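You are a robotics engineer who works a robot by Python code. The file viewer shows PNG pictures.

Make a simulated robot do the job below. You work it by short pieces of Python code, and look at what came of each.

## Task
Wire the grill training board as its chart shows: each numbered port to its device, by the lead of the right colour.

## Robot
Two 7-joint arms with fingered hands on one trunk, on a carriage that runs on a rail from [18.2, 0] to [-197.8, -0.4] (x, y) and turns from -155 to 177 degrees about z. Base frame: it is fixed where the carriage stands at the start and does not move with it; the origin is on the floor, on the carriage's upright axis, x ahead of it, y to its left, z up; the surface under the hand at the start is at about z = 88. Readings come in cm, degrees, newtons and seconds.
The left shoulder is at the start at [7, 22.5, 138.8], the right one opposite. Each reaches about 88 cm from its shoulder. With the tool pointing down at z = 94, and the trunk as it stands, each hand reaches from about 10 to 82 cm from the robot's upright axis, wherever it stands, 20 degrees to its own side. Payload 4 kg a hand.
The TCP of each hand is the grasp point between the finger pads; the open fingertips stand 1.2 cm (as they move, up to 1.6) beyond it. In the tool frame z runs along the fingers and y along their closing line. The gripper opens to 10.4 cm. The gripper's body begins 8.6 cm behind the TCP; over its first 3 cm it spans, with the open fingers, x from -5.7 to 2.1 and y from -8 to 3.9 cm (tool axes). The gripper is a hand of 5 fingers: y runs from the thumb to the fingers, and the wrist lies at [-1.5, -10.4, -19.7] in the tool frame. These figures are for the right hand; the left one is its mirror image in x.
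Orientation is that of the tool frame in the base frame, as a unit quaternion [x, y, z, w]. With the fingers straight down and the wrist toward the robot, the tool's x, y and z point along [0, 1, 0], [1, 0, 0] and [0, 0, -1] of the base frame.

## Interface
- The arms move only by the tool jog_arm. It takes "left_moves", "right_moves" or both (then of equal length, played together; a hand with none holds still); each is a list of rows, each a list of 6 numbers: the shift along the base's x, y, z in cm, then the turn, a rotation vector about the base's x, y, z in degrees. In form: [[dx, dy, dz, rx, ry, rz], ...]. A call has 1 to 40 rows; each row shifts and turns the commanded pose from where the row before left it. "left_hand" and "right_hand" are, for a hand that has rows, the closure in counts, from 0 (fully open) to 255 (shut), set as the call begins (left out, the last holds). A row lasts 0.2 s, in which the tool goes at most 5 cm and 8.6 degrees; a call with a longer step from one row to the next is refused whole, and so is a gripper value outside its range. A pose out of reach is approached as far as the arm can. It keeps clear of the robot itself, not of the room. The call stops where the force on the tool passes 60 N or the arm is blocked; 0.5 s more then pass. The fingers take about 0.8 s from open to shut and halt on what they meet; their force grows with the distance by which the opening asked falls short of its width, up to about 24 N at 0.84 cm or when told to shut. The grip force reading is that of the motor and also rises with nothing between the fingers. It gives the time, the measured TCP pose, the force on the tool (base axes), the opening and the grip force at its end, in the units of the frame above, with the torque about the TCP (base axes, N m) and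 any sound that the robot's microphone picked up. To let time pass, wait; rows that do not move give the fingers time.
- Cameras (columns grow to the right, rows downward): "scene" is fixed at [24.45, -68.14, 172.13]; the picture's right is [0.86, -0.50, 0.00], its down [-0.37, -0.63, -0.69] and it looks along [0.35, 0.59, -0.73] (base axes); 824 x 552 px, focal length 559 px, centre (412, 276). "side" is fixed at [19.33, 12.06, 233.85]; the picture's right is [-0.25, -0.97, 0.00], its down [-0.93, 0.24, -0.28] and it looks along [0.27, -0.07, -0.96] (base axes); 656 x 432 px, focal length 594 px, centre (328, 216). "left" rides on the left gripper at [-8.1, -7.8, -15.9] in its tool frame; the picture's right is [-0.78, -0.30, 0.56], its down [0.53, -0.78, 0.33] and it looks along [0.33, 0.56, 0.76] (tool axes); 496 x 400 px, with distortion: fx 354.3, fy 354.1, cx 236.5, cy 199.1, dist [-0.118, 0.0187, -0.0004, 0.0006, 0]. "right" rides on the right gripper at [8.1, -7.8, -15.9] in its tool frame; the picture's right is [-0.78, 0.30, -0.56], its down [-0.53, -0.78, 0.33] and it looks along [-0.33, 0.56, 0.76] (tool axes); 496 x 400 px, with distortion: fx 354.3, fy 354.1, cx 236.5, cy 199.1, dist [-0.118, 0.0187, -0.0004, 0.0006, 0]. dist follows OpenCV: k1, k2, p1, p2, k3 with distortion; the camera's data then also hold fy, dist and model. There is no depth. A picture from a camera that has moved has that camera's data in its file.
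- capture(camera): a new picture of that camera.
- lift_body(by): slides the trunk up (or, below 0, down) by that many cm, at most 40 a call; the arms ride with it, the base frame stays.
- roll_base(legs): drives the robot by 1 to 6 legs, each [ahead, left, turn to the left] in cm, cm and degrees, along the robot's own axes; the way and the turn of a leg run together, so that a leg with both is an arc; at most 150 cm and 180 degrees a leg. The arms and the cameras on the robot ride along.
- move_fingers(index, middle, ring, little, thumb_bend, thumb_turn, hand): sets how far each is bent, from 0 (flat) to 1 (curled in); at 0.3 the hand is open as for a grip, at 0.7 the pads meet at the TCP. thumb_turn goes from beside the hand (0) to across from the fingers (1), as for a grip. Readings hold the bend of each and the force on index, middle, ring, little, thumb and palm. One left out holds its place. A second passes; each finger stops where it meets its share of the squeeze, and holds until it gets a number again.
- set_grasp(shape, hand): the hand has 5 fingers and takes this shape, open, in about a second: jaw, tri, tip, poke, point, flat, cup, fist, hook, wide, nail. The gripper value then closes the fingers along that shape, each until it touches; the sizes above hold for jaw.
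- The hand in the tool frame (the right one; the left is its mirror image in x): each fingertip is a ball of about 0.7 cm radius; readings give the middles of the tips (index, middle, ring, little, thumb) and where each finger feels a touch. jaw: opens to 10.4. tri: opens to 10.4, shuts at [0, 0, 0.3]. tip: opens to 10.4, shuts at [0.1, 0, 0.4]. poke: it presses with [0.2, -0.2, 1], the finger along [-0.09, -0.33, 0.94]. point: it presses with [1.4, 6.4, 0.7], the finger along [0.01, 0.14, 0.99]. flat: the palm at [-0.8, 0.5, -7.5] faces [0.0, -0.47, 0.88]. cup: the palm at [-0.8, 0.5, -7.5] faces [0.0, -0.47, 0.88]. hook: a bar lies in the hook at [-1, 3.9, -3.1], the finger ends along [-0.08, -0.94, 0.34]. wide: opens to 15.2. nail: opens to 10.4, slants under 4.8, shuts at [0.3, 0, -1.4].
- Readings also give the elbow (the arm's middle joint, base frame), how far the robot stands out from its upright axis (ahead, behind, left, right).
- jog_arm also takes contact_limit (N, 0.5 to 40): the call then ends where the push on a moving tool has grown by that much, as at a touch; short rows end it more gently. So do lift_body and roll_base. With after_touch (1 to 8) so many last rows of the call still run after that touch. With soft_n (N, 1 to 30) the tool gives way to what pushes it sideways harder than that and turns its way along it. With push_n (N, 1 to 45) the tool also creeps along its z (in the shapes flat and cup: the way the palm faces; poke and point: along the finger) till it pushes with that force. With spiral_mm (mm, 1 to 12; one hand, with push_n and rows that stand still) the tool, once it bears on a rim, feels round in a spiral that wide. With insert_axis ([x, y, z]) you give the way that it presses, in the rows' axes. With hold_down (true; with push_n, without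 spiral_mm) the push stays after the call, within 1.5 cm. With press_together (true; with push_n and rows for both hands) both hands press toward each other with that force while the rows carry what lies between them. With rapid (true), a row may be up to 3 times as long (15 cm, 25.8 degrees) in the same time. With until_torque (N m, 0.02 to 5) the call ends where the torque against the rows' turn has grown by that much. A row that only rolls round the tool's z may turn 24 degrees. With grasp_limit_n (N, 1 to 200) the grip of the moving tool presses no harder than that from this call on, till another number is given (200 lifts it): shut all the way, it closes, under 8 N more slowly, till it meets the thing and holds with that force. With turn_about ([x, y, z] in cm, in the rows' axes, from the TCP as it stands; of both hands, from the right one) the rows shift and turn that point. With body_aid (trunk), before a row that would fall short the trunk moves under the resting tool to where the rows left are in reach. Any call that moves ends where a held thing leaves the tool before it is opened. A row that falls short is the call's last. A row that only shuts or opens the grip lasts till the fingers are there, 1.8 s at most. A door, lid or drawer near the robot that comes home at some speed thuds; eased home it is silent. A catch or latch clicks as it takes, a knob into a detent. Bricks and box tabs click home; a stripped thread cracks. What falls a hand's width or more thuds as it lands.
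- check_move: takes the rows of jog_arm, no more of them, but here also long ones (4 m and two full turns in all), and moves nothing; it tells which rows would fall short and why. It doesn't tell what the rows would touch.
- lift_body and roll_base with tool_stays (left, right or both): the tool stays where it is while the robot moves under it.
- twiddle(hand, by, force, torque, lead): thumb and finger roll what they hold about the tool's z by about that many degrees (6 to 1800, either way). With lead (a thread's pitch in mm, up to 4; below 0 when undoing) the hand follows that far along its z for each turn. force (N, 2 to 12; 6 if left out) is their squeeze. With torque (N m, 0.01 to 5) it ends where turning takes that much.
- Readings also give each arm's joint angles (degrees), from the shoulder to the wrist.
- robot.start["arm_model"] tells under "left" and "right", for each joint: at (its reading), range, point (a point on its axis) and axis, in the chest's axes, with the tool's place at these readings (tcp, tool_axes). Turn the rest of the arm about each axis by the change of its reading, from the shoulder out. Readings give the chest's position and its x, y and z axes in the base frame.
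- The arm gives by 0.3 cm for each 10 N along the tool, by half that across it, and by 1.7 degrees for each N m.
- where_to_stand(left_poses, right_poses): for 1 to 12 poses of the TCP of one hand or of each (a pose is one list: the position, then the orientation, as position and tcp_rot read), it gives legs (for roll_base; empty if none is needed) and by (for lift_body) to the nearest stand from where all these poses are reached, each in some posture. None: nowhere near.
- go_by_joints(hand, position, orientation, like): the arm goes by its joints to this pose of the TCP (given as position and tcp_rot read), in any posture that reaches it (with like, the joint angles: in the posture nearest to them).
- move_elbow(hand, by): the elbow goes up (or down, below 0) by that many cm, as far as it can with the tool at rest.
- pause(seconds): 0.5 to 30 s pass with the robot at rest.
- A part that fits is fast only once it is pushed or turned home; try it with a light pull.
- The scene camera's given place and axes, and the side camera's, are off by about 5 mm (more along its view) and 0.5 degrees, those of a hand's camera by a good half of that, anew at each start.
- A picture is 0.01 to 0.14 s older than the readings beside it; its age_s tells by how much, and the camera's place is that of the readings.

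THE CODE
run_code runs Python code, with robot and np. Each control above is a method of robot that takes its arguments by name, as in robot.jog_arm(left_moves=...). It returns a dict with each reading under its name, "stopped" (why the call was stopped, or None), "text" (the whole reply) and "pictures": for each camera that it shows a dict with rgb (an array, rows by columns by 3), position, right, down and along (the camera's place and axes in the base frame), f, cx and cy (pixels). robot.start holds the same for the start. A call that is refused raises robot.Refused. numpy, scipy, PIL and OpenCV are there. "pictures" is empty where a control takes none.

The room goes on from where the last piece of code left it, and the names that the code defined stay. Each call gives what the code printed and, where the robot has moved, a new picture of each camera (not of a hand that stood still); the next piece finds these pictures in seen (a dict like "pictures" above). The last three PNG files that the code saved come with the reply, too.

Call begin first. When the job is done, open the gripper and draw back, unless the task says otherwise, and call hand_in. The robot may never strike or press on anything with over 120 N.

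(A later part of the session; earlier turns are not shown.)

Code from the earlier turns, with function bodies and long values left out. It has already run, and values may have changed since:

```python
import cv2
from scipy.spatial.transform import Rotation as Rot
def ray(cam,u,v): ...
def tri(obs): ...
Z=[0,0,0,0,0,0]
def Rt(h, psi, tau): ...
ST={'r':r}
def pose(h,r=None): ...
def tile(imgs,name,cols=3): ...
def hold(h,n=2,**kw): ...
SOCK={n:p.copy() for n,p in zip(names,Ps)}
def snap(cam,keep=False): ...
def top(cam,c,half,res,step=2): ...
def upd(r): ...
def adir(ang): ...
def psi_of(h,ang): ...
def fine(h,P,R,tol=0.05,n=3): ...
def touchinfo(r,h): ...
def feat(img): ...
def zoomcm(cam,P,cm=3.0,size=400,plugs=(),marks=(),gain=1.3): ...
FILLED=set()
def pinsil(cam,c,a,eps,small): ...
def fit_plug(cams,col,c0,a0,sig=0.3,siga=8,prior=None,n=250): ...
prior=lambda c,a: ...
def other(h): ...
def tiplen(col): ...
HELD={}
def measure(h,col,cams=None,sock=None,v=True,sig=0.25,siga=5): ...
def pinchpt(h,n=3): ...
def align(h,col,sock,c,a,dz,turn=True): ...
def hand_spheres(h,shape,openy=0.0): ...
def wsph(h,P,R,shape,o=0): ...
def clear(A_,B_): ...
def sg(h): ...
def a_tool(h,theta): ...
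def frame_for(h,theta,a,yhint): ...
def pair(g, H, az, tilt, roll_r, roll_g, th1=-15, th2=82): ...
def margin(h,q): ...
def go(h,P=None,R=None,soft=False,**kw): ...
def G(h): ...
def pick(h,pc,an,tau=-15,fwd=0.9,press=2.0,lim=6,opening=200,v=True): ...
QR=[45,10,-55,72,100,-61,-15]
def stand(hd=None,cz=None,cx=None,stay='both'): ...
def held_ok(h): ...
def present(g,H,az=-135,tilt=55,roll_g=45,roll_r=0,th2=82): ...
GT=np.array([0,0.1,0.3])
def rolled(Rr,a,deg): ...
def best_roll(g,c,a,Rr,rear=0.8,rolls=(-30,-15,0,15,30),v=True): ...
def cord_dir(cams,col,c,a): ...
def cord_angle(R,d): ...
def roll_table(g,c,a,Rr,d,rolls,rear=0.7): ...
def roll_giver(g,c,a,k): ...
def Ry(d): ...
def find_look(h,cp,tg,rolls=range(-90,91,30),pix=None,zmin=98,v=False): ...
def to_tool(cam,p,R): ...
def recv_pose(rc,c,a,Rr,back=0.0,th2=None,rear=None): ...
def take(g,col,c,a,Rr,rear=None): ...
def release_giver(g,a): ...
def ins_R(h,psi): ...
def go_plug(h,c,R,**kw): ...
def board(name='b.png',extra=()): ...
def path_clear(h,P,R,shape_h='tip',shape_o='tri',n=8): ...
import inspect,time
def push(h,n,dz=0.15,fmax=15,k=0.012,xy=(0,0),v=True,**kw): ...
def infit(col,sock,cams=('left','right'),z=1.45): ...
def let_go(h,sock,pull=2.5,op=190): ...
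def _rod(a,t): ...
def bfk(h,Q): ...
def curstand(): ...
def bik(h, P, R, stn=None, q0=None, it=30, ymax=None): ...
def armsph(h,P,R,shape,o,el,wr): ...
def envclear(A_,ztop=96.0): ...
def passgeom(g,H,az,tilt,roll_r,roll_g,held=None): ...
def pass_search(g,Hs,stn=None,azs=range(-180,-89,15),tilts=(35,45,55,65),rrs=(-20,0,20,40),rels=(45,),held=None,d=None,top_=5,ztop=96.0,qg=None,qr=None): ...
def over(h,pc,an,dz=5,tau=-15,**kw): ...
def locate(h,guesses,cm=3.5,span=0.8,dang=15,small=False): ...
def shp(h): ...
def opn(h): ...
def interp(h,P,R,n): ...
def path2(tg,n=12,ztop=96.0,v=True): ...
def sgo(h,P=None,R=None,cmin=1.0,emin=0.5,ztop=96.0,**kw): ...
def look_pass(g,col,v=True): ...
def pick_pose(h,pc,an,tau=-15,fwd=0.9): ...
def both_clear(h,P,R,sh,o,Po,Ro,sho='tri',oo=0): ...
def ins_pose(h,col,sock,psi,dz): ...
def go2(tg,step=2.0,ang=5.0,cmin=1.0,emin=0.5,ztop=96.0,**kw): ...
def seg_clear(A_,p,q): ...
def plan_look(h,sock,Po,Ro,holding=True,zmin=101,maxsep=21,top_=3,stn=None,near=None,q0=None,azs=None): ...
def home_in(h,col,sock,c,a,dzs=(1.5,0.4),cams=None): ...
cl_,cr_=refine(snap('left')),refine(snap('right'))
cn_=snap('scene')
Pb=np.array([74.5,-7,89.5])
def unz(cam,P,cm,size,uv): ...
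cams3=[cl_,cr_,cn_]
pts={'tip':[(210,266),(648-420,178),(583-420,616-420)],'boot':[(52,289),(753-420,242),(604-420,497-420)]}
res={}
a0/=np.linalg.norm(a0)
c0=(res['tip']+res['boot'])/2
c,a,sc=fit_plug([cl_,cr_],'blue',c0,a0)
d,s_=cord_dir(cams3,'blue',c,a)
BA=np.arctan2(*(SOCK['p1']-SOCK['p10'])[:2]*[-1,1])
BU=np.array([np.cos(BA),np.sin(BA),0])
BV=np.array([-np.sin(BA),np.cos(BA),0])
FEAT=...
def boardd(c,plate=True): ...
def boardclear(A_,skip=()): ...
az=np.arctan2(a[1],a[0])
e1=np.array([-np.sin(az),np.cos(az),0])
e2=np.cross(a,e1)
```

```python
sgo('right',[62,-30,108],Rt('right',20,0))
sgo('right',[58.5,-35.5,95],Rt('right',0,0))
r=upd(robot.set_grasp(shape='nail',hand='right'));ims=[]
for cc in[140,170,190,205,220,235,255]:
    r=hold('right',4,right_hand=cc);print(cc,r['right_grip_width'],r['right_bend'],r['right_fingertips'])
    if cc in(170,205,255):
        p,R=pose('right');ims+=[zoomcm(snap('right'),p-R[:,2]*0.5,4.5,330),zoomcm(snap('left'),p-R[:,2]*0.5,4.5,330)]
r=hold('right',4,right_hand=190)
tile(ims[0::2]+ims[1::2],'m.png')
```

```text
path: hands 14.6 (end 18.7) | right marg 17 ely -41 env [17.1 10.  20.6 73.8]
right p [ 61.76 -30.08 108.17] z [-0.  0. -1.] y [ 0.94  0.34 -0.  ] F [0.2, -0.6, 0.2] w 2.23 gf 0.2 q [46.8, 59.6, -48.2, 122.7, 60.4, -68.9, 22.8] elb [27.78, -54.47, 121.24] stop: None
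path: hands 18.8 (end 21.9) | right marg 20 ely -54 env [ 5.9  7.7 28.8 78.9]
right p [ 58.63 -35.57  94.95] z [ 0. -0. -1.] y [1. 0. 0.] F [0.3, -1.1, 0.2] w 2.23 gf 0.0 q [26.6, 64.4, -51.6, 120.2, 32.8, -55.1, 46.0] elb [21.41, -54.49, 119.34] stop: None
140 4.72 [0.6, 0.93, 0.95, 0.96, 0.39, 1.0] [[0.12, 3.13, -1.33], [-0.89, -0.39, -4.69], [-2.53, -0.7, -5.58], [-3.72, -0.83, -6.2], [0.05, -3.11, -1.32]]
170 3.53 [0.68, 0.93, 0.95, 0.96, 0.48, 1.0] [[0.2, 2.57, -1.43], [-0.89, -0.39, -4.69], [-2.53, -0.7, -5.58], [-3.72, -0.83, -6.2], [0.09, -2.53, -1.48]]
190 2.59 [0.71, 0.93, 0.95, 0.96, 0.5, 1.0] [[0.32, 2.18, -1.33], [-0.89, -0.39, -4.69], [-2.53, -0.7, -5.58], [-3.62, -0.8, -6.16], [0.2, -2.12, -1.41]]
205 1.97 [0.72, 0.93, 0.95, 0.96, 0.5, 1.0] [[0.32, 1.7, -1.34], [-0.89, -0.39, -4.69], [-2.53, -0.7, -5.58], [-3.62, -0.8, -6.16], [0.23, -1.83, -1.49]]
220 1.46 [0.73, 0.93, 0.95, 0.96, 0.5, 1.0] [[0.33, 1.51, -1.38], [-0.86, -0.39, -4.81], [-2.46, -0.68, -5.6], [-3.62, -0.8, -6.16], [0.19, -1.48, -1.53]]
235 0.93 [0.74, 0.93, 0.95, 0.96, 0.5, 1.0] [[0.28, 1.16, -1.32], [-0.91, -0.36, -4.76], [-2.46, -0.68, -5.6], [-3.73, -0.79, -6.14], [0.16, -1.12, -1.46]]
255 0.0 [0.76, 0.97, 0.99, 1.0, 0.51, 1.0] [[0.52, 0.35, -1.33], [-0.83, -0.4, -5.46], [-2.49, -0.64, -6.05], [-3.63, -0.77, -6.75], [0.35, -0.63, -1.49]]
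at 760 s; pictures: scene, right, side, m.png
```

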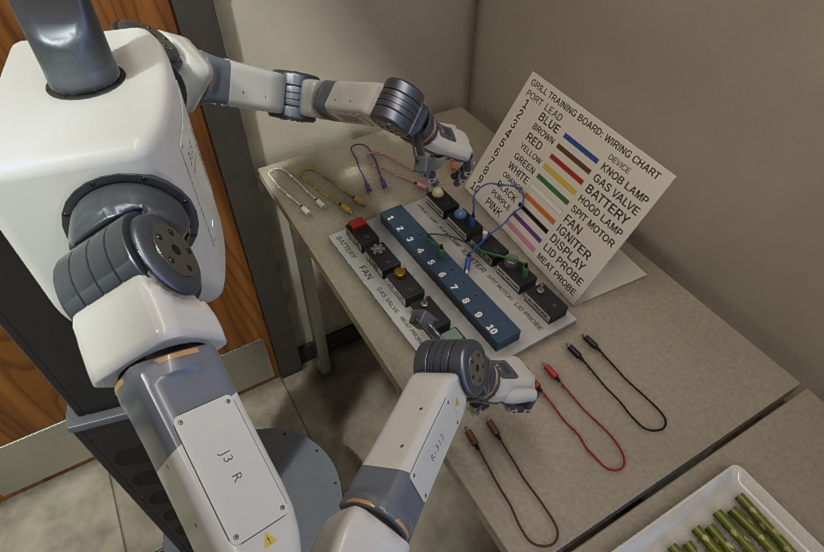

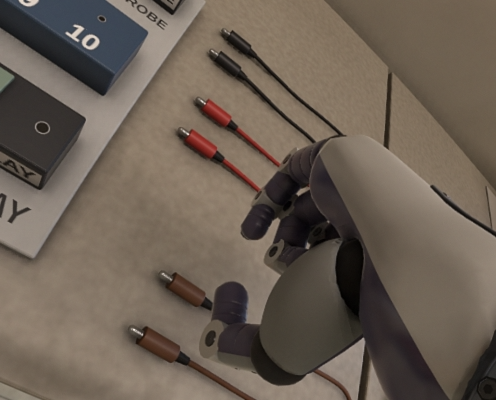

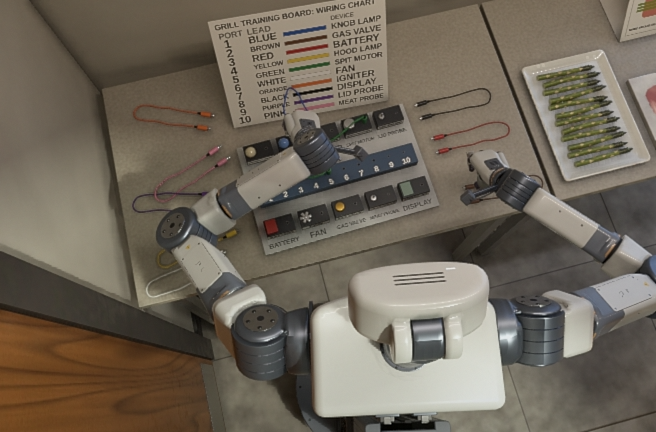

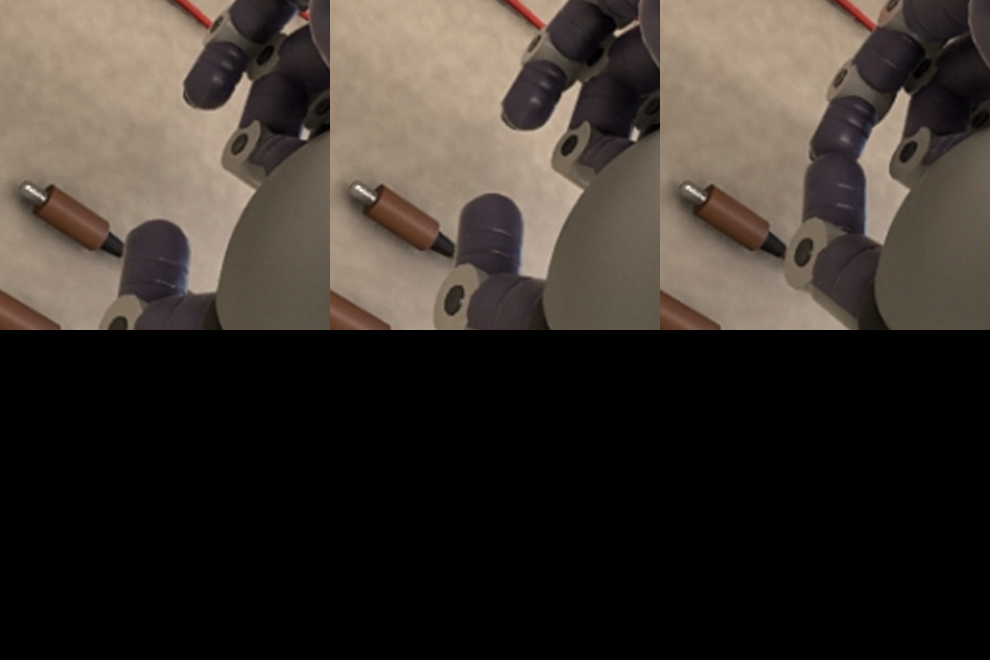

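```python
L,ims=locate('right',[(54.5,-36,90),(58.5,-36.3,90)])
def GN(h): return np.array([0.27*sg(h),-0.05,-1.3])
def npick(h,pc,an,fwd=0.0,lim=5,opening=200,tau=0,lift=2):
    R=Rt(h,psi_of(h,an),tau);a=adir(an);P=pc+a*fwd-R@GN(h)
    go(h,P+[0,0,2.5],R,step=2,v=False,**{h+'_hand':opening});fine(h,P+[0,0,1.2],R)
    r=upd(robot.jog_arm(**{h+'_moves':[[0,0,-0.35,0,0,0]]*2+[Z,Z]}));print('low',pose(h)[0]-P,touchinfo(r,h))
    r=upd(robot.jog_arm(**{h+'_moves':[Z]*6},push_n=3));print('down',pose(h)[0]-P,touchinfo(r,h))
    r=upd(robot.jog_arm(**{h+'_moves':[Z]*6,h+'_hand':255},grasp_limit_n=lim,push_n=3));print('shut',pose(h)[0]-P,r[h+'_grip_width'],r[h+'_grip_force'],touchinfo(r,h),r[h+'_fingertips'])
    p,Rn=pose(h);gc=Rn.T@(pc-p);gc[1]=-0.05;HELD[h]=(gc,Rn.T@a)
    r=upd(robot.jog_arm(**{h+'_moves':[[0,0,0.8,0,0,0]]*lift+[Z]*2}))
    print('lifted',r[h+'_grip_width'],r[h+'_grip_force'],touchinfo(r,h),r[h+'_fingertips'],HELD[h])
    return r
r=npick('right',*L[0],fwd=0.3)
p,R=pose('right');ims.append(zoomcm(snap('right'),p+R@HELD['right'][0],3,400,[(p+R@HELD['right'][0],R@HELD['right'][1],False)]));tile(ims,'m.png')
```

```text
plug [ 54.42 -35.98  88.6 ] 85.6 308
plug [ 58.39 -36.28  88.6 ] 85.3 265
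low [-0.02  0.2   0.65] {'right_mean force': [-1.21, -0.74, 3.77], 'right_finger forces': [4.5, 0.0, 0.0, 0.0, 0.0, 0.0], 'right_touch': [[0.1, 3.83, -1.23], None, None, None, None]}
down [-0.11  0.08  0.51] {'right_mean force': [-0.72, 0.04, 2.4], 'right_finger forces': [2.3, 0.1, 0.0, 0.0, 0.0, 0.0], 'right_touch': [[-0.02, 3.88, -1.55], None, None, None, None]}
shut [-0.06  0.1   0.47] 0.54 5.0 {'right_mean force': [-0.07, -0.1, 3.45], 'right_finger forces': [6.5, 0.0, 0.0, 0.0, 6.3, 0.0], 'right_touch': [[0.02, 0.35, -0.82], None, None, None, [-0.14, -0.77, -0.79]]} [[0.32, 0.91, -1.34], [-0.84, -0.31, -5.72], [-2.46, -0.6, -6.45], [-3.58, -0.59, -6.88], [0.19, -1.37, -1.47]]
lifted 0.49 5.5 {'right_mean force': [-0.28, -0.01, -0.34], 'right_finger forces': [5.6, 0.0, 0.0, 0.1, 5.6, 0.0], 'right_touch': [[0.02, 0.42, -0.7], None, None, None, [-0.08, -0.76, -0.85]]} [[0.37, 0.91, -1.18], [-0.84, -0.31, -5.72], [-2.46, -0.6, -6.45], [-3.58, -0.59, -6.88], [0.19, -1.37, -1.47]] (array([-0.12, -0.05, -0.83]), array([1., 0., 0.]))
at 769 s; pictures: scene, right, side, m.png
```

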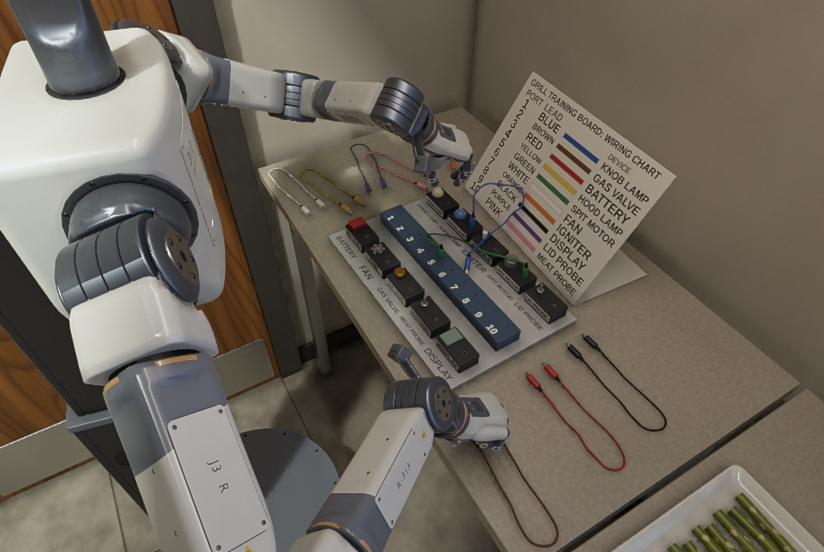

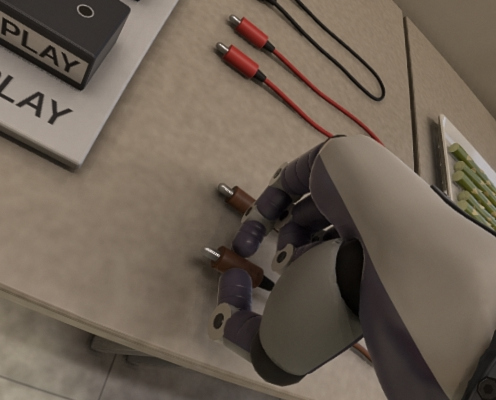

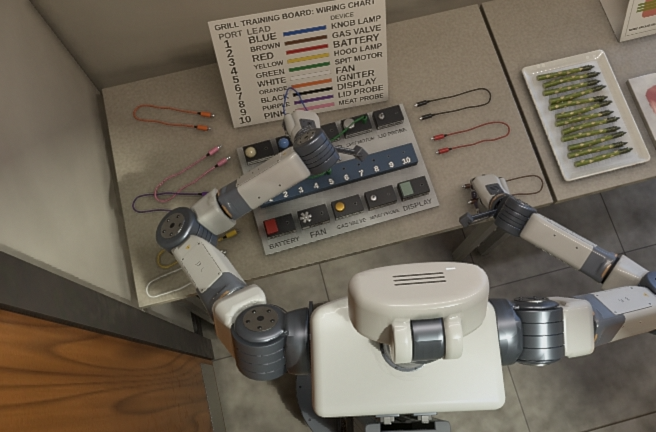

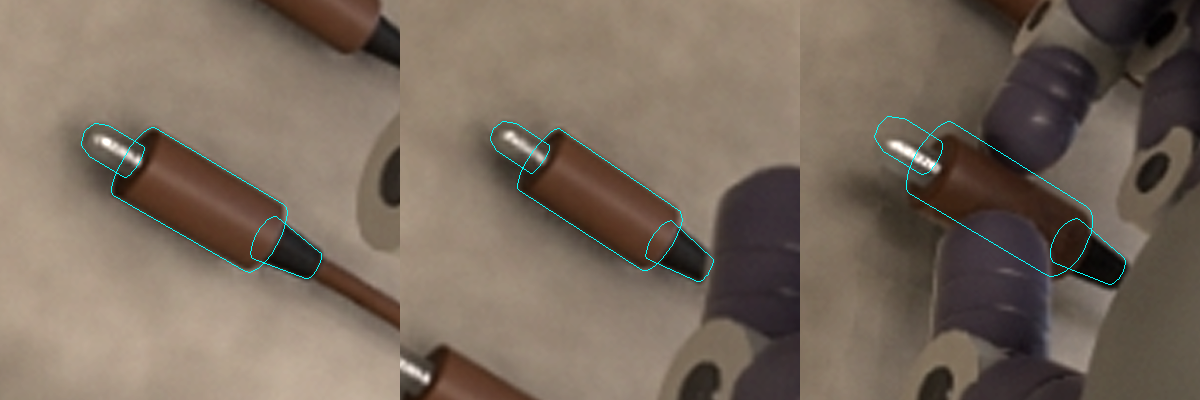

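```python
upd(robot.jog_arm(right_moves=[[-0.45,0,0,0,0,0]]*4+[[0,0,-0.4,0,0,0]]*3+[[0,0,-0.2,0,0,0]]*2+[Z]*2));print(touchinfo(ST['r'],'right'))
hold('right',4,right_hand=200)
go('right',pose('right')[0]+[0,0,3],None,step=1)
L,ims=locate('right',[(52.5,-35.9,86),(58.4,-36.3,85)])
r=npick('right',*L[0],fwd=0.3)
p,R=pose('right');ims.append(zoomcm(snap('right'),p+R@HELD['right'][0],3,400,[(p+R@HELD['right'][0],R@HELD['right'][1],False)]));tile(ims,'m.png')
```

```text
{'right_mean force': [-0.61, -0.84, 3.21], 'right_finger forces': [6.5, 0.1, 0.0, 0.0, 7.4, 0.0], 'right_touch': [[-0.06, 0.42, -0.76], None, None, None, [-0.11, -0.78, -0.79]]}
right p [ 52.58 -35.86  90.7 ] z [ 0.  0. -1.] y [ 1.   -0.07 -0.  ] F [-0.3, -0.1, 0.5] w 2.32 gf 0.1 q [12.9, 68.8, -50.2, 124.1, 19.1, -50.9, 58.7] elb [17.73, -54.93, 119.91] stop: None
plug [ 52.44 -35.87  88.6 ] 88.1 209
plug [ 58.65 -36.2   88.6 ] 83.5 226
low [ 0.08 -0.02  0.44] {'right_mean force': [0.08, -0.02, 0.18], 'right_finger forces': [0.0, 0.0, 0.0, 0.1, 0.1, 0.0]}
down [ 0.16  0.04 -0.07] {'right_mean force': [0.05, -0.03, 0.79], 'right_finger forces': [1.9, 0.1, 0.1, 0.0, 1.1, 0.0], 'right_touch': [[0.65, 1.36, -0.75], None, None, None, [0.24, -1.83, -0.71]]}
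shut [-0.04  0.01 -0.09] 0.93 4.9 {'right_mean force': [0.77, -0.32, 2.57], 'right_finger forces': [6.2, 0.1, 0.0, 0.0, 4.2, 0.0], 'right_touch': [[0.5, 0.84, -1.16], None, None, None, [0.27, -0.8, -1.53]]} [[0.43, 1.01, -1.48], [-0.76, -0.33, -5.42], [-2.52, -0.69, -6.24], [-3.57, -0.72, -6.71], [0.31, -1.27, -1.64]]
lifted 0.91 5.5 {'right_mean force': [0.17, 0.09, -0.54], 'right_finger forces': [3.5, 0.1, 0.0, 0.0, 3.7, 0.0], 'right_touch': [[0.38, 0.52, -1.4], None, None, None, [0.29, -0.65, -1.5]]} [[0.47, 1.01, -1.41], [-0.8, -0.2, -5.67], [-2.47, -0.56, -6.33], [-3.68, -0.63, -6.81], [0.31, -1.27, -1.64]] (array([-0.04, -0.05, -1.39]), array([ 1.  , -0.01, -0.  ]))
at 782 s; pictures: scene, right, side, m.png
```

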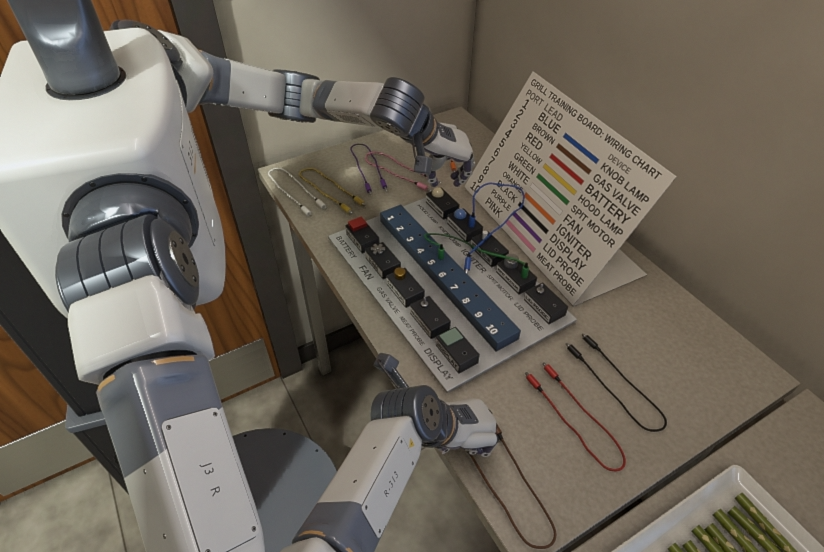

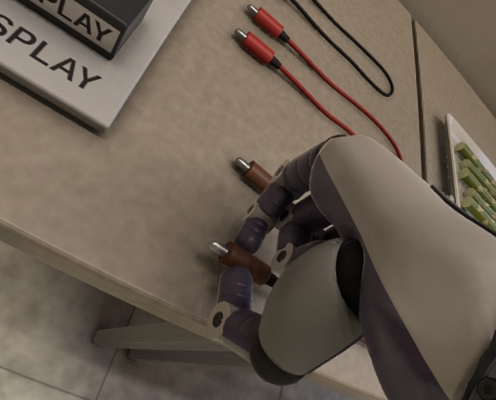

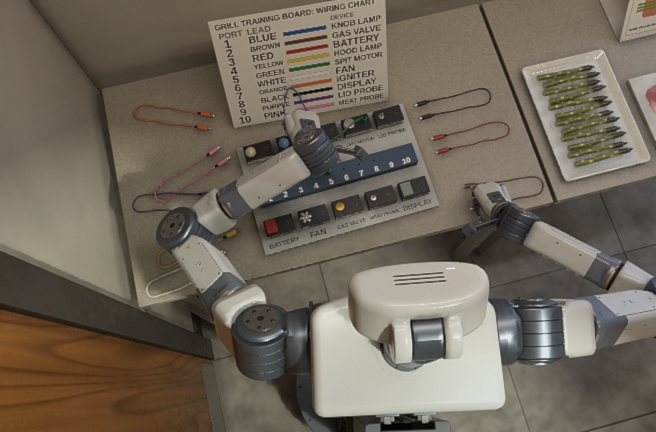

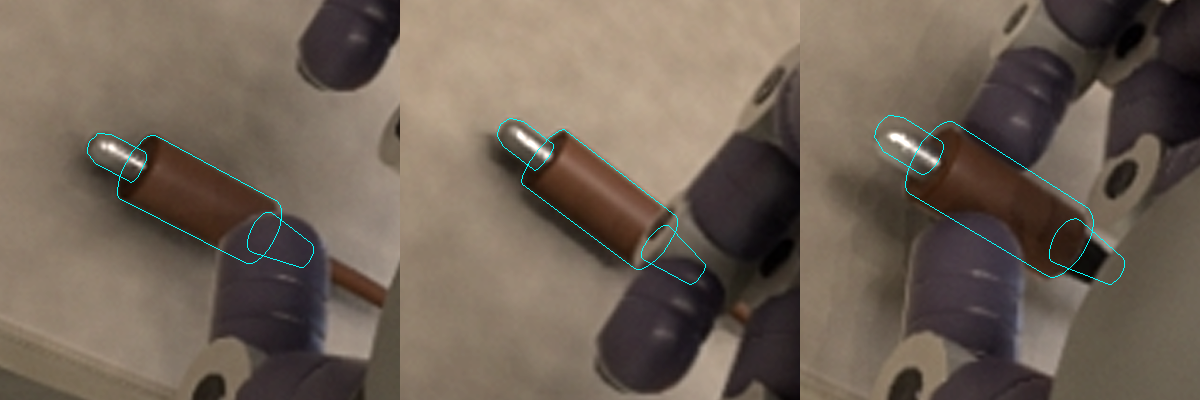

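```python
upd(robot.jog_arm(right_moves=[[0,0,-0.4,0,0,0]]*2+[Z]))
def tmean(h,n=3):
    T=[];
    for k in range(n):
        t=hold(h,1).get(h+'_touch')
        if t and t[0] is not None and t[4] is not None: T.append([t[0],t[4]])
    return np.mean(T,0).round(2).tolist() if T else None
ims=[]
def shot():
    p,R=pose('right');ims.append(zoomcm(snap('right'),p+R@HELD['right'][0],2.7,300,[(p+R@HELD['right'][0],R@HELD['right'][1],False)]))
for k in range(2):
    r=upd(robot.pause(seconds=20));print(r['right_grip_width'],r['right_finger forces'],tmean('right'));shot()
for lim in(10,16,24):
    r=hold('right',6,right_hand=255,grasp_limit_n=lim);print(lim,r['right_grip_width'],r['right_grip_force'],r['right_finger forces'],tmean('right'))
    r=upd(robot.pause(seconds=8));print('   ',r['right_grip_width'],r['right_grip_force'],r['right_finger forces'],tmean('right'),r['right_fingertips'][0],r['right_fingertips'][4]);shot()
    if not r.get('right_touch'): break
tile(ims,'m.png')
```

```text
0.69 [5.0, 0.0, 0.1, 0.0, 5.0, 0.0] [[0.28, 0.42, -1.26], [0.26, -0.8, -1.43]]
0.69 [4.8, 0.1, 0.0, 0.1, 4.9, 0.0] [[0.41, 0.41, -1.31], [0.31, -0.81, -1.37]]
10 0.65 9.4 [9.1, 0.0, 0.1, 0.0, 9.0, 0.0] [[0.31, 0.42, -1.28], [0.3, -0.74, -1.4]]
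    0.61 9.7 [9.4, 0.1, 0.0, 0.0, 9.0, 0.0] [[0.4, 0.38, -1.21], [0.3, -0.8, -1.38]] [0.54, 0.9, -1.4] [0.36, -1.3, -1.52]
16 0.52 16.0 [15.0, 0.0, 0.0, 0.1, 14.6, 0.0] [[0.28, 0.37, -1.3], [0.39, -0.81, -1.41]]
    0.58 16.3 [15.7, 0.0, 0.0, 0.1, 15.7, 0.0] [[0.3, 0.4, -1.29], [0.19, -0.8, -1.41]] [0.45, 0.81, -1.36] [0.24, -1.19, -1.53]
24 0.56 24.3 [21.2, 0.1, 0.0, 0.1, 20.9, 0.0] [[0.27, 0.37, -1.33], [0.23, -0.7, -1.42]]
    0.56 23.7 [21.5, 0.0, 0.0, 0.0, 21.1, 0.0] [[0.3, 0.41, -1.32], [0.3, -0.8, -1.36]] [0.45, 0.81, -1.36] [0.15, -1.16, -1.5]
at 858 s; pictures: scene, right, side, m.png
```

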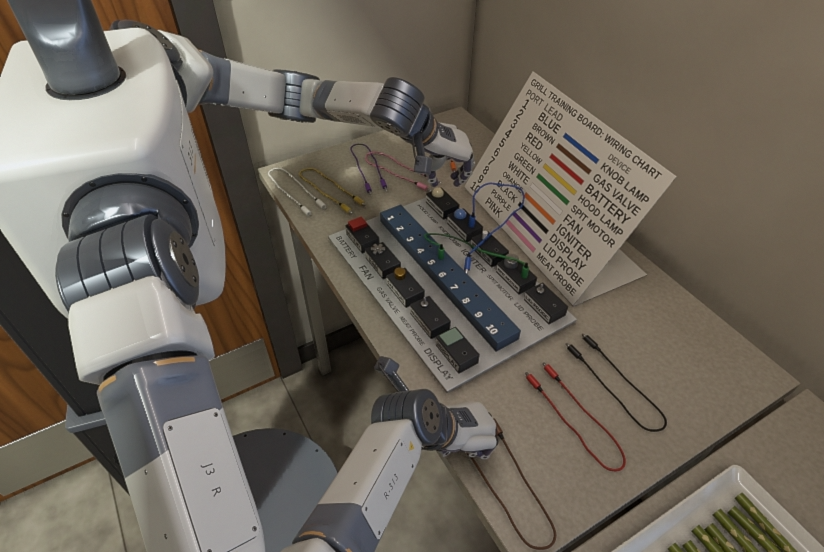

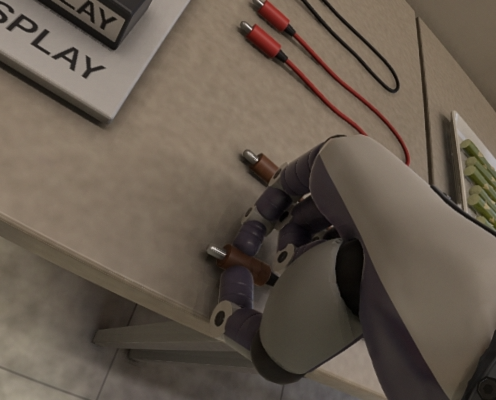

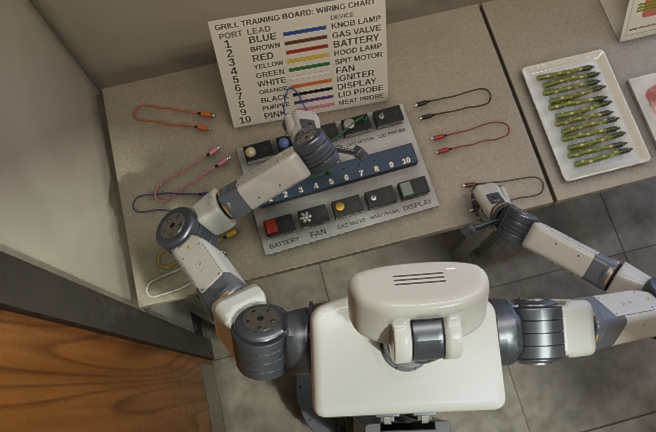

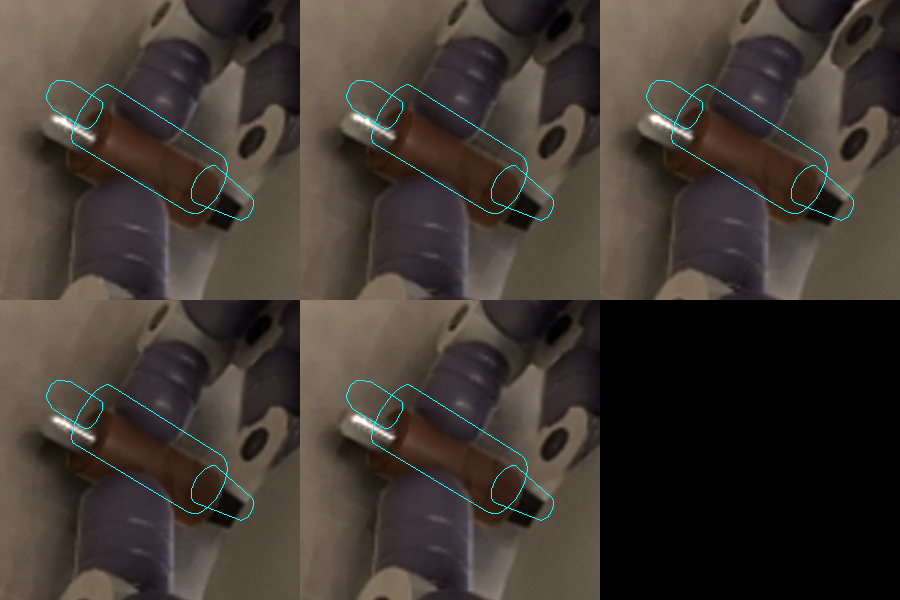

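```python
r=hold('right',5,right_hand=255,grasp_limit_n=8);print(r['right_grip_force'],r['right_fingertips'])
camN=to_tool(snap('right'),*pose('right'))
upd(robot.jog_arm(right_moves=[[0.2,0,0,0,0,0]]*4+[[0,0,-0.3,0,0,0]]*2+[Z]*2));print(pose('right')[0],touchinfo(ST['r'],'right'))
hold('right',4,right_hand=200)
go('right',pose('right')[0]+[0,0,4],None,step=1)
im=cv2.resize(camN['rgb'][120:400,170:400],None,fx=3,fy=3,interpolation=cv2.INTER_CUBIC);im=np.clip(im*1.5,0,255).astype(np.uint8)
tile([im],'m.png')
```

```text
7.7 [[0.45, 0.81, -1.36], [-0.84, -0.16, -5.95], [-2.47, -0.41, -6.57], [-3.7, -0.54, -7.15], [0.29, -1.37, -1.55]]
[ 53.32 -35.79  87.49] {'right_mean force': [-0.21, -0.57, 1.46], 'right_finger forces': [8.2, 0.0, 0.0, 0.1, 8.3, 0.1], 'right_touch': [[0.39, 0.41, -1.28], None, None, None, [0.29, -0.83, -1.4]]}
right p [ 53.22 -35.72  91.48] z [-0.   -0.01 -1.  ] y [ 1.   -0.04  0.  ] F [-0.2, -0.4, 0.8] w 2.31 gf 0.0 q [13.9, 68.5, -49.6, 124.1, 21.5, -50.9, 55.2] elb [17.9, -54.8, 119.88] stop: None
at 865 s; pictures: scene, right, side, m.png
```

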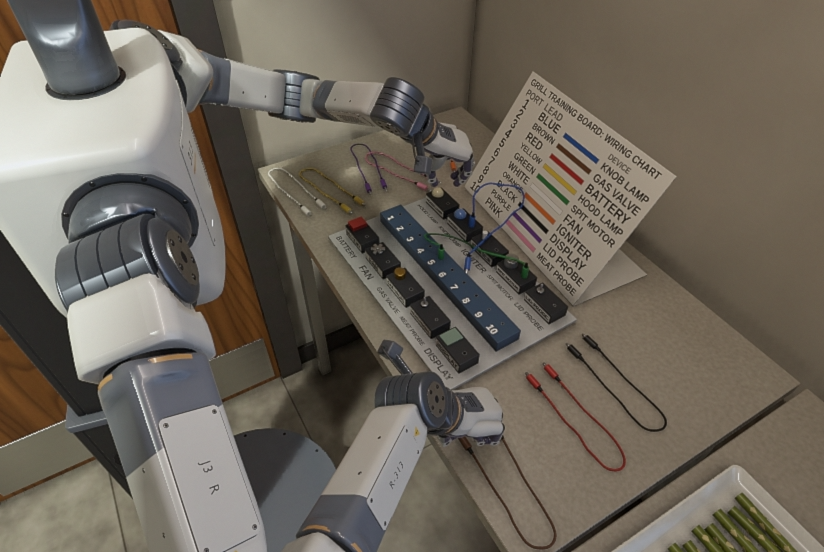

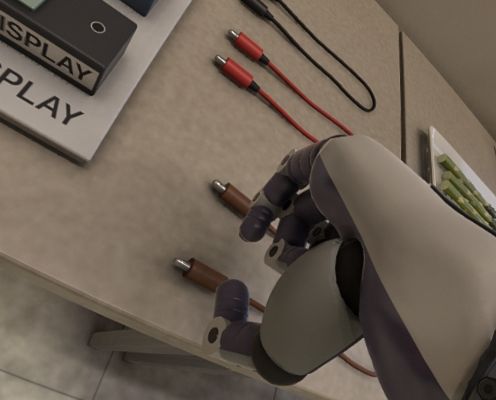

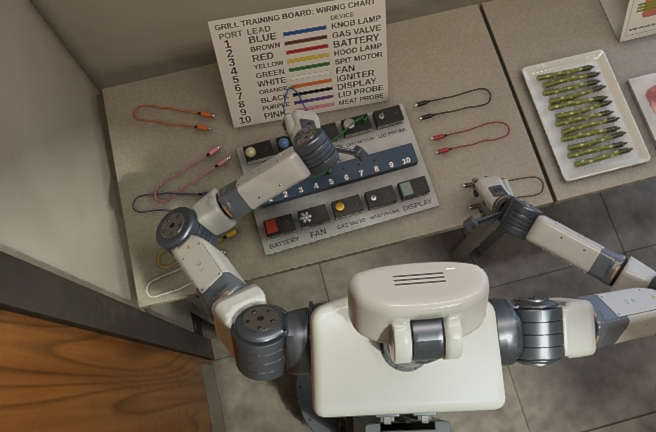

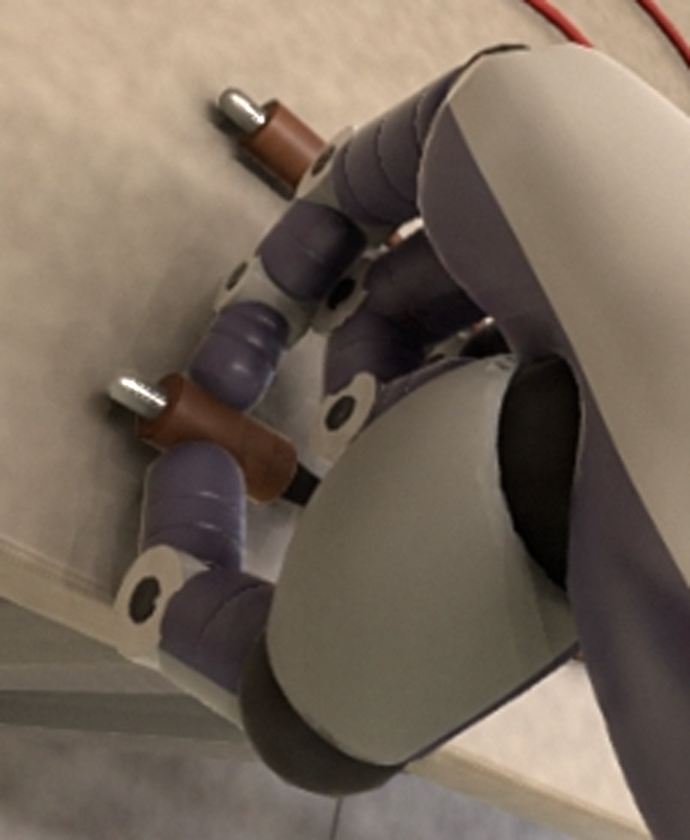

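```python
for n,(u,v),x in[('iDIP',(237,275),1.4),('iPIP',(323,160),1.7),('tIP',(145,599),1.25),('mDIP',(340,413),-0.1),('mPIP',(343,290),-0.15)]:
    o,d=ray(camN,170+u/3-.33,120+v/3-.33);print(n,[ (o+d*(xx-o[0])/d[0]).round(2) for xx in(x-0.2,x,x+0.2)])
```

```text
iDIP [array([ 1.2 ,  1.72, -2.46]), array([ 1.4 ,  1.43, -2.85]), array([ 1.6 ,  1.14, -3.25])]
iPIP [array([ 1.5 ,  2.97, -4.54]), array([ 1.7 ,  2.63, -4.89]), array([ 1.9 ,  2.29, -5.24])]
tIP [array([ 1.05, -3.86, -2.81]), array([ 1.25, -3.97, -3.19]), array([ 1.45, -4.09, -3.56])]
mDIP [array([-0.3 , -0.49, -4.14]), array([-0.1 , -0.67, -4.43]), array([ 0.1 , -0.85, -4.71])]
mPIP [array([-0.35,  2.12, -3.26]), array([-0.15,  1.88, -3.56]), array([ 0.05,  1.64, -3.87])]
at 865 s; pictures: none, as the robot has not moved
```

```python
_hs=hand_spheres if '_hs' not in globals() else _hs
def hand_spheres(h,shape,openy=0.0):
    if shape!='nail': return _hs(h,shape,openy)
    o=openy
    def chain(pts,n=3):
        out=[]
        for a,b in zip(pts[:-1],pts[1:]):
            for t in np.linspace(0,1,n,endpoint=False): out.append(np.array(a)*(1-t)+np.array(b)*t)
        return out+[np.array(pts[-1],float)]
    S_=chain([(.42,.95+o,-1.38,.72),(.45,2.3+o,-2.1,.9),(.65,3.4+o*.8,-4.1,.95),(1.3,2.6,-8.2,1.1)])
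    S_+=chain([(.27,-1.33-o,-1.52,.8),(.2,-3.6-o,-2.6,1.05),(0.6,-4.0-o*.5,-5.3,1.5),(0.8,-3.5,-8,2.2)])
    S_+=chain([(-.85,-.3,-5.6,.7),(-1,-.2,-3.8,.85),(-1.2,2.5,-3.1,.9),(-1.1,2.6,-8.2,1.1)])
    S_+=chain([(-2.5,-.7,-6,.7),(-2.6,-.3,-4.3,.85),(-2.9,2.4,-3.7,.9),(-3,2.3,-8.2,1.0)])
    S_+=chain([(-3.6,-.8,-6.6,.7),(-3.9,-.4,-5.2,.8),(-4.2,1.8,-4.7,.85),(-4.5,1.7,-8.4,1.0)])
    S_+=chain([(-1.5,-.5,-10,3.8),(-1.5,-5.5,-13.5,3.3),(-1.5,-10.4,-19.7,5)])
    S_+=chain([(1.5,-7.8,-15.9,.9),(6.5,-8,-16.2,.9)])+[np.array([8.3,-8.2,-16.4,2.2])]
    S_=np.array(S_,float)
    if h=='left': S_[:,0]*=-1
    return S_
def passgeom(g,H,az,tilt,roll_r,roll_g,held=None):
    m=np.array([1,sg(g),1.]);az_,t=np.radians(az),np.radians(tilt);H=np.array(H,float)
    a=np.array([np.cos(az_)*np.sin(t),np.sin(az_)*np.sin(t),-np.cos(t)]);e1=np.array([-np.sin(az_),np.cos(az_),0]);e2=np.cross(a,e1)
    yr=np.cos(np.radians(roll_r))*e1+np.sin(np.radians(roll_r))*e2;yg=-(np.cos(np.radians(roll_g))*e1+np.sin(np.radians(roll_g))*e2)
    a,yr,yg=a*m,yr*m,yg*m;gc,ga=held if held is not None else HELD[g]
    yt=np.array([0,1.,0])-ga*ga[1];yt/=np.linalg.norm(yt)
    Rg=np.stack([a,yg,np.cross(a,yg)],1)@np.stack([ga,yt,np.cross(ga,yt)],1).T
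    Pr,Rr=recv_pose(other(g),H,a,np.stack([yr]*3,1))
    return a,H-Rg@gc,Rg,Pr,Rr
def heldfor(g,shape,th,fwd=0.9):
    a=a_tool(g,th);pp=np.array([0.33*sg(g),-0.2,-1.33]) if shape=='nail' else np.array([0.1*sg(g),-0.05,0.4]);return pp-fwd*a,a
for shape,th in[('nail',0),('nail',-15),('nail',180),('tip',180),('tip',165)]:
    row=[]
    for rel in range(-180,180,15):
        a,Pg,Rg,Pr,Rr=passgeom('right',[70,-27,100],-135,45,20,20-rel,heldfor('right',shape,th))
        row.append('%d:%.2f'%(rel,min(clear(wsph('right',Pg,Rg,shape),wsph('left',Pr,Rr,'tri',o)) for o in(-0.1,0.4,0.9))))
    print(shape,th,' '.join(row))
```

```text
nail 0 -180:-0.38 -165:-0.31 -150:-0.23 -135:-0.05 -120:-0.41 -105:-0.94 -90:-1.26 -75:-1.44 -60:-1.47 -45:-1.64 -30:-1.82 -15:-1.22 0:-0.76 15:-0.35 30:-0.71 45:-1.44 60:-1.65 75:-1.59 90:-1.61 105:-1.61 120:-1.26 135:-1.28 150:-0.89 165:-0.76
nail -15 -180:-0.14 -165:-0.16 -150:-0.11 -135:-0.01 -120:-0.04 -105:-0.45 -90:-0.63 -75:-0.75 -60:-0.68 -45:-0.64 -30:-0.45 -15:-0.43 0:-0.44 15:-0.24 30:-0.13 45:-0.69 60:-1.08 75:-1.23 90:-1.14 105:-0.89 120:-0.49 135:-0.40 150:-0.33 165:-0.23
nail 180 -180:-0.54 -165:-0.27 -150:0.09 -135:0.07 -120:0.19 -105:0.00 -90:-0.17 -75:-0.30 -60:-0.38 -45:-0.43 -30:-0.40 -15:-0.18 0:-0.20 15:-0.30 30:-0.18 45:0.07 60:0.22 75:0.14 90:-0.06 105:-0.24 120:-0.38 135:-0.45 150:-0.49 165:-0.57
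tip 180 -180:-0.59 -165:-0.59 -150:-0.33 -135:0.06 -120:-0.02 -105:-0.21 -90:-0.36 -75:-0.51 -60:-0.52 -45:-0.36 -30:-0.29 -15:-0.18 0:-0.12 15:-0.22 30:-0.34 45:-0.27 60:-0.01 75:0.14 90:-0.04 105:-0.21 120:-0.35 135:-0.41 150:-0.43 165:-0.51
tip 165 -180:-2.83 -165:-0.83 -150:-0.53 -135:-0.23 -120:-0.33 -105:-0.42 -90:-0.65 -75:-0.93 -60:-0.87 -45:-0.60 -30:-0.37 -15:-0.32 0:-0.26 15:-0.49 30:-0.69 45:-0.61 60:-0.25 75:0.13 90:-0.06 105:-0.31 120:-0.67 135:-0.75 150:-0.57 165:-0.66
at 865 s; pictures: none, as the robot has not moved
```

```python
QP=[25,25,-25,100,10,-75,15]
def bik2(h,P,R,stn,seeds):
    os_=[bik(h,P,R,stn,q,it=35) for q in seeds];sc=np.array([np.where(o['err']<0.1,np.minimum(o['marg'],30)-(4*np.maximum(0,o['el'][:,1]-38.3) if h=='left' else 0)-0.01*k,-999) for k,o in enumerate(os_)]);b=sc.argmax(0)
    return {k:np.array([os_[j][k][i] for i,j in enumerate(b)]) for k in os_[0]}
def pass_search(g,Hs,stn=None,azs=range(-180,180,20),tilts=(40,55,70,85),rrs=(-45,-20,0,20,45,135,160,180,200,225),rels=(60,-120),held=None,d=None,top_=5,ztop=96.0,shape='nail',Rg0=None,Rr0=None,wr=0.02):
    rc=other(g);L=[(np.array(H,float),az,t,rr,rr-rel) for H in Hs for az in azs for t in tilts for rr in rrs for rel in rels]
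    Gm=[passgeom(g,*l,held=held) for l in L];keep=[i for i,x in enumerate(Gm) if x[2][2,2]<0.15 and x[4][2,2]<0.15]
    L=[L[i] for i in keep];Gm=[Gm[i] for i in keep]
    og=bik2(g,[x[1] for x in Gm],[x[2] for x in Gm],stn,[QP,QR]);orr=bik2(rc,[x[3] for x in Gm],[x[4] for x in Gm],stn,[QP,QR])
    out=[];Rg0=Rt(g,0,0) if Rg0 is None else Rg0;Rr0=Rt(rc,10,-20) if Rr0 is None else Rr0
    for i,(l,x) in enumerate(zip(L,Gm)):
        if og['err'][i]>0.1 or orr['err'][i]>0.1: continue
        A_=armsph(g,x[1],x[2],shape,0,og['el'][i],og['wr'][i]);B_=armsph(rc,x[3],x[4],'tri',0.8,orr['el'][i],orr['wr'][i])
        ec=min(envclear(A_,ztop)+envclear(B_,ztop));ey=(og if g=='left' else orr)['el'][i][1];mg=min(og['marg'][i],orr['marg'][i])
        far=min(clear((A_[0][-24:],A_[1][-24:]),B_),clear(A_,(B_[0][-24:],B_[1][-24:])))
        dd=np.array([0,0,-1.]) if d is None else (d(l[0]) if callable(d) else np.array(d,float));ca=cord_angle(x[4],dd/np.linalg.norm(dd))[0]
        rot=[np.degrees(Rot.from_matrix(R@R0.T).magnitude()) for R,R0 in((x[2],Rg0),(x[4],Rr0))]
        cost=max(0,25-mg)+8*max(0,2.5-ec)+4*max(0,ey-38.3)+0.3*max(0,abs(ca+8)-15)+wr*sum(rot)+5*max(0,2-far)
        out.append((cost,l,mg,ec,ey,ca,far,*rot,og['q'][i],orr['q'][i]))
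    out.sort(key=lambda o:o[0])
    for o in out[:top_]: print('%.1f'%o[0],o[1],'marg %.0f env %.1f ley %.0f cord %.0f far %.1f rot %.0f %.0f'%o[2:9],o[9].round(),o[10].round())
    return out
t=time.time()
for g,H,hd in[('right',(72,0,103),-9),('left',(70,0,103),-9),('left',(64,-38,97),-30),('right',(66,28,97),15)]:
    print(g,H,hd);pass_search(g,[H],(17.5,133,hd),held=heldfor(g,'nail',180),top_=4)
print(time.time()-t)
```

```text
right (72, 0, 103) -9
2.4 (array([ 72.,   0., 103.]), -100, 55, 0, 120) marg 26 env 2.9 ley 28 cord -0 far 2.4 rot 67 53 [ 66.   3. -69.  45. 101. -85.  28.] [ 17.  16. -14. 115.  34. -78.  36.]
2.5 (array([ 72.,   0., 103.]), -120, 55, 0, 120) marg 36 env 2.9 ley 30 cord 0 far 2.4 rot 66 56 [ 59.  14. -66.  67.  93. -72.  54.] [ 24.  21. -16. 104.  55. -79.  18.]
2.5 (array([ 72.,   0., 103.]), -100, 85, 20, 140) marg 27 env 5.0 ley 31 cord -22 far 2.4 rot 41 85 [ 75.   4. -83.  64.  79. -86.  60.] [  4.  18.  -6. 103.  81. -45.  -3.]
2.7 (array([ 72.,   0., 103.]), -120, 70, 0, 120) marg 33 env 3.7 ley 30 cord 0 far 2.4 rot 64 71 [ 66.  10. -72.  62.  92. -81.  63.] [ 21.  20. -10.  97.  68. -76.  13.]
left (70, 0, 103) -9
2.4 (array([ 70.,   0., 103.]), -100, 55, 0, 120) marg 37 env 2.9 ley 35 cord -0 far 2.4 rot 67 53 [ 54.  35. -61.  78. 101. -78.  43.] [ 50.  25. -64. 103.  46. -56.  60.]
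2.5 (array([ 70.,   0., 103.]), -80, 85, 20, 140) marg 28 env 5.0 ley 32 cord -22 far 2.4 rot 42 83 [ 72.  30. -80.  87.  80. -87.  54.] [ 13.  18. -40. 105.  33. -21.  48.]
2.5 (array([ 70.,   0., 103.]), -100, 85, 20, 140) marg 28 env 5.0 ley 33 cord -22 far 2.4 rot 41 85 [ 70.  33. -78.  92.  77. -87.  75.] [ 25.  22. -43.  93.  93. -30.  -3.]
2.6 (array([ 70.,   0., 103.]), -100, 70, 0, 120) marg 30 env 3.7 ley 34 cord -0 far 2.4 rot 62 68 [ 63.  33. -70.  77.  97. -85.  54.] [ 43.  28. -59. 100.  58. -43.  53.]
left (64, -38, 97) -30
2.4 (array([ 64., -38.,  97.]), -100, 55, 0, 120) marg 34 env 3.4 ley 6 cord -0 far 2.4 rot 67 53 [ 54.  11. -65.  60.  84. -58.  64.] [ 38.  19. -23.  71.  71. -78. -15.]
2.6 (array([ 64., -38.,  97.]), -100, 70, 0, 120) marg 28 env 4.4 ley 2 cord -0 far 2.4 rot 62 68 [ 61.   5. -69.  51.  84. -70.  72.] [ 41.  17. -19.  57.  82. -82. -19.]
2.9 (array([ 64., -38.,  97.]), -100, 70, 20, 140) marg 31 env 4.6 ley 4 cord -25 far 2.4 rot 44 71 [ 58.   8. -69.  69.  57. -71.  94.] [ 40.  17. -19.  50.  96. -81. -44.]
2.9 (array([ 64., -38.,  97.]), -80, 70, 20, 140) marg 28 env 6.4 ley 2 cord -25 far 2.4 rot 47 68 [ 63.   5. -73.  58.  70. -70.  67.] [ 25.  20. -13.  74.  88. -62. -26.]
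right (66, 28, 97) 15
4.7 (array([66., 28., 97.]), -80, 70, 20, 140) marg 23 env 3.2 ley 38 cord -25 far 2.4 rot 47 68 [ 64.   0. -76.  58.  74. -71.  57.] [  5.  23.  -3.  97.  80. -52. -13.]
6.0 (array([66., 28., 97.]), -80, 55, 20, 140) marg 29 env 2.3 ley 38 cord -29 far 2.4 rot 56 53 [ 57.   6. -70.  63.  78. -61.  49.] [  7.  24.  -6. 104.  61. -56.  -4.]
8.9 (array([66., 28., 97.]), -100, 70, 20, 140) marg 27 env 1.8 ley 38 cord -25 far 2.4 rot 44 71 [ 59.   4. -74.  70.  61. -71.  85.] [ 18.  21.  -3.  80.  89. -75. -29.]
10.5 (array([66., 28., 97.]), -60, 55, 20, 140) marg 19 env 4.2 ley 35 cord -29 far 2.4 rot 66 57 [ 62.  -4. -70.  41.  90. -71.  18.] [ -0.  20.  -9. 114.  31. -50.  24.]
9.454968929290771
at 865 s; pictures: none, as the robot has not moved
```

```python
cB=np.array([74.79,-4.21,90.27]);aB=np.array([-0.57,-0.69,-0.45]);aB/=np.linalg.norm(aB)
az=np.arctan2(aB[1],aB[0]);e1=np.array([-np.sin(az),np.cos(az),0]);e2=np.cross(aB,e1)
for h,shape,ths in[('right','tip',(180,165,153,140)),('right','nail',(180,165,153)),('left','tip',(-15,0,15,27))]:
  for th in ths:
    best=[]
    for roll in(-30,-20,-10,0,10,20,30):
      for fwd in(0.0,0.8):
        y=np.cos(np.radians(roll))*e1+np.sin(np.radians(roll))*e2
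        R=frame_for(h,th,aB,y);gc,ga=heldfor(h,shape,th,fwd);P=cB-R@gc
        bc=min((boardclear(wsph(h,P,R,shape,oo))[0] for oo in(0,0.6)),key=lambda x:x[1]);best.append((fwd,roll,bc))
    print(h,shape,th,[max((b for b in best if b[0]==f),key=lambda b:b[2][1]) for f in(0.0,0.8)])
```

```text
right tip 180 [(0.0, -20, ('plate', 0.09)), (0.8, -20, ('strip', -0.37))]
right tip 165 [(0.0, -10, ('plate', 0.34)), (0.8, -10, ('strip', -0.16))]
right tip 153 [(0.0, 0, ('strip', 0.43)), (0.8, -10, ('plate', -0.02))]
right tip 140 [(0.0, 0, ('ign', 0.52)), (0.8, 0, ('strip', 0.21))]
right nail 180 [(0.0, -30, ('strip', -0.47)), (0.8, -30, ('strip', -0.95))]
right nail 165 [(0.0, -20, ('strip', -0.65)), (0.8, -30, ('strip', -0.85))]
right nail 153 [(0.0, -20, ('ign', -0.87)), (0.8, -20, ('strip', -0.97))]
left tip -15 [(0.0, -20, ('strip', -0.16)), (0.8, -30, ('plate', -0.57))]
left tip 0 [(0.0, -20, ('plate', 0.05)), (0.8, -20, ('strip', -0.34))]
left tip 15 [(0.0, -10, ('strip', 0.29)), (0.8, -20, ('plate', -0.29))]
left tip 27 [(0.0, -10, ('plate', 0.34)), (0.8, -10, ('plate', -0.02))]
at 865 s; pictures: none, as the robot has not moved
```

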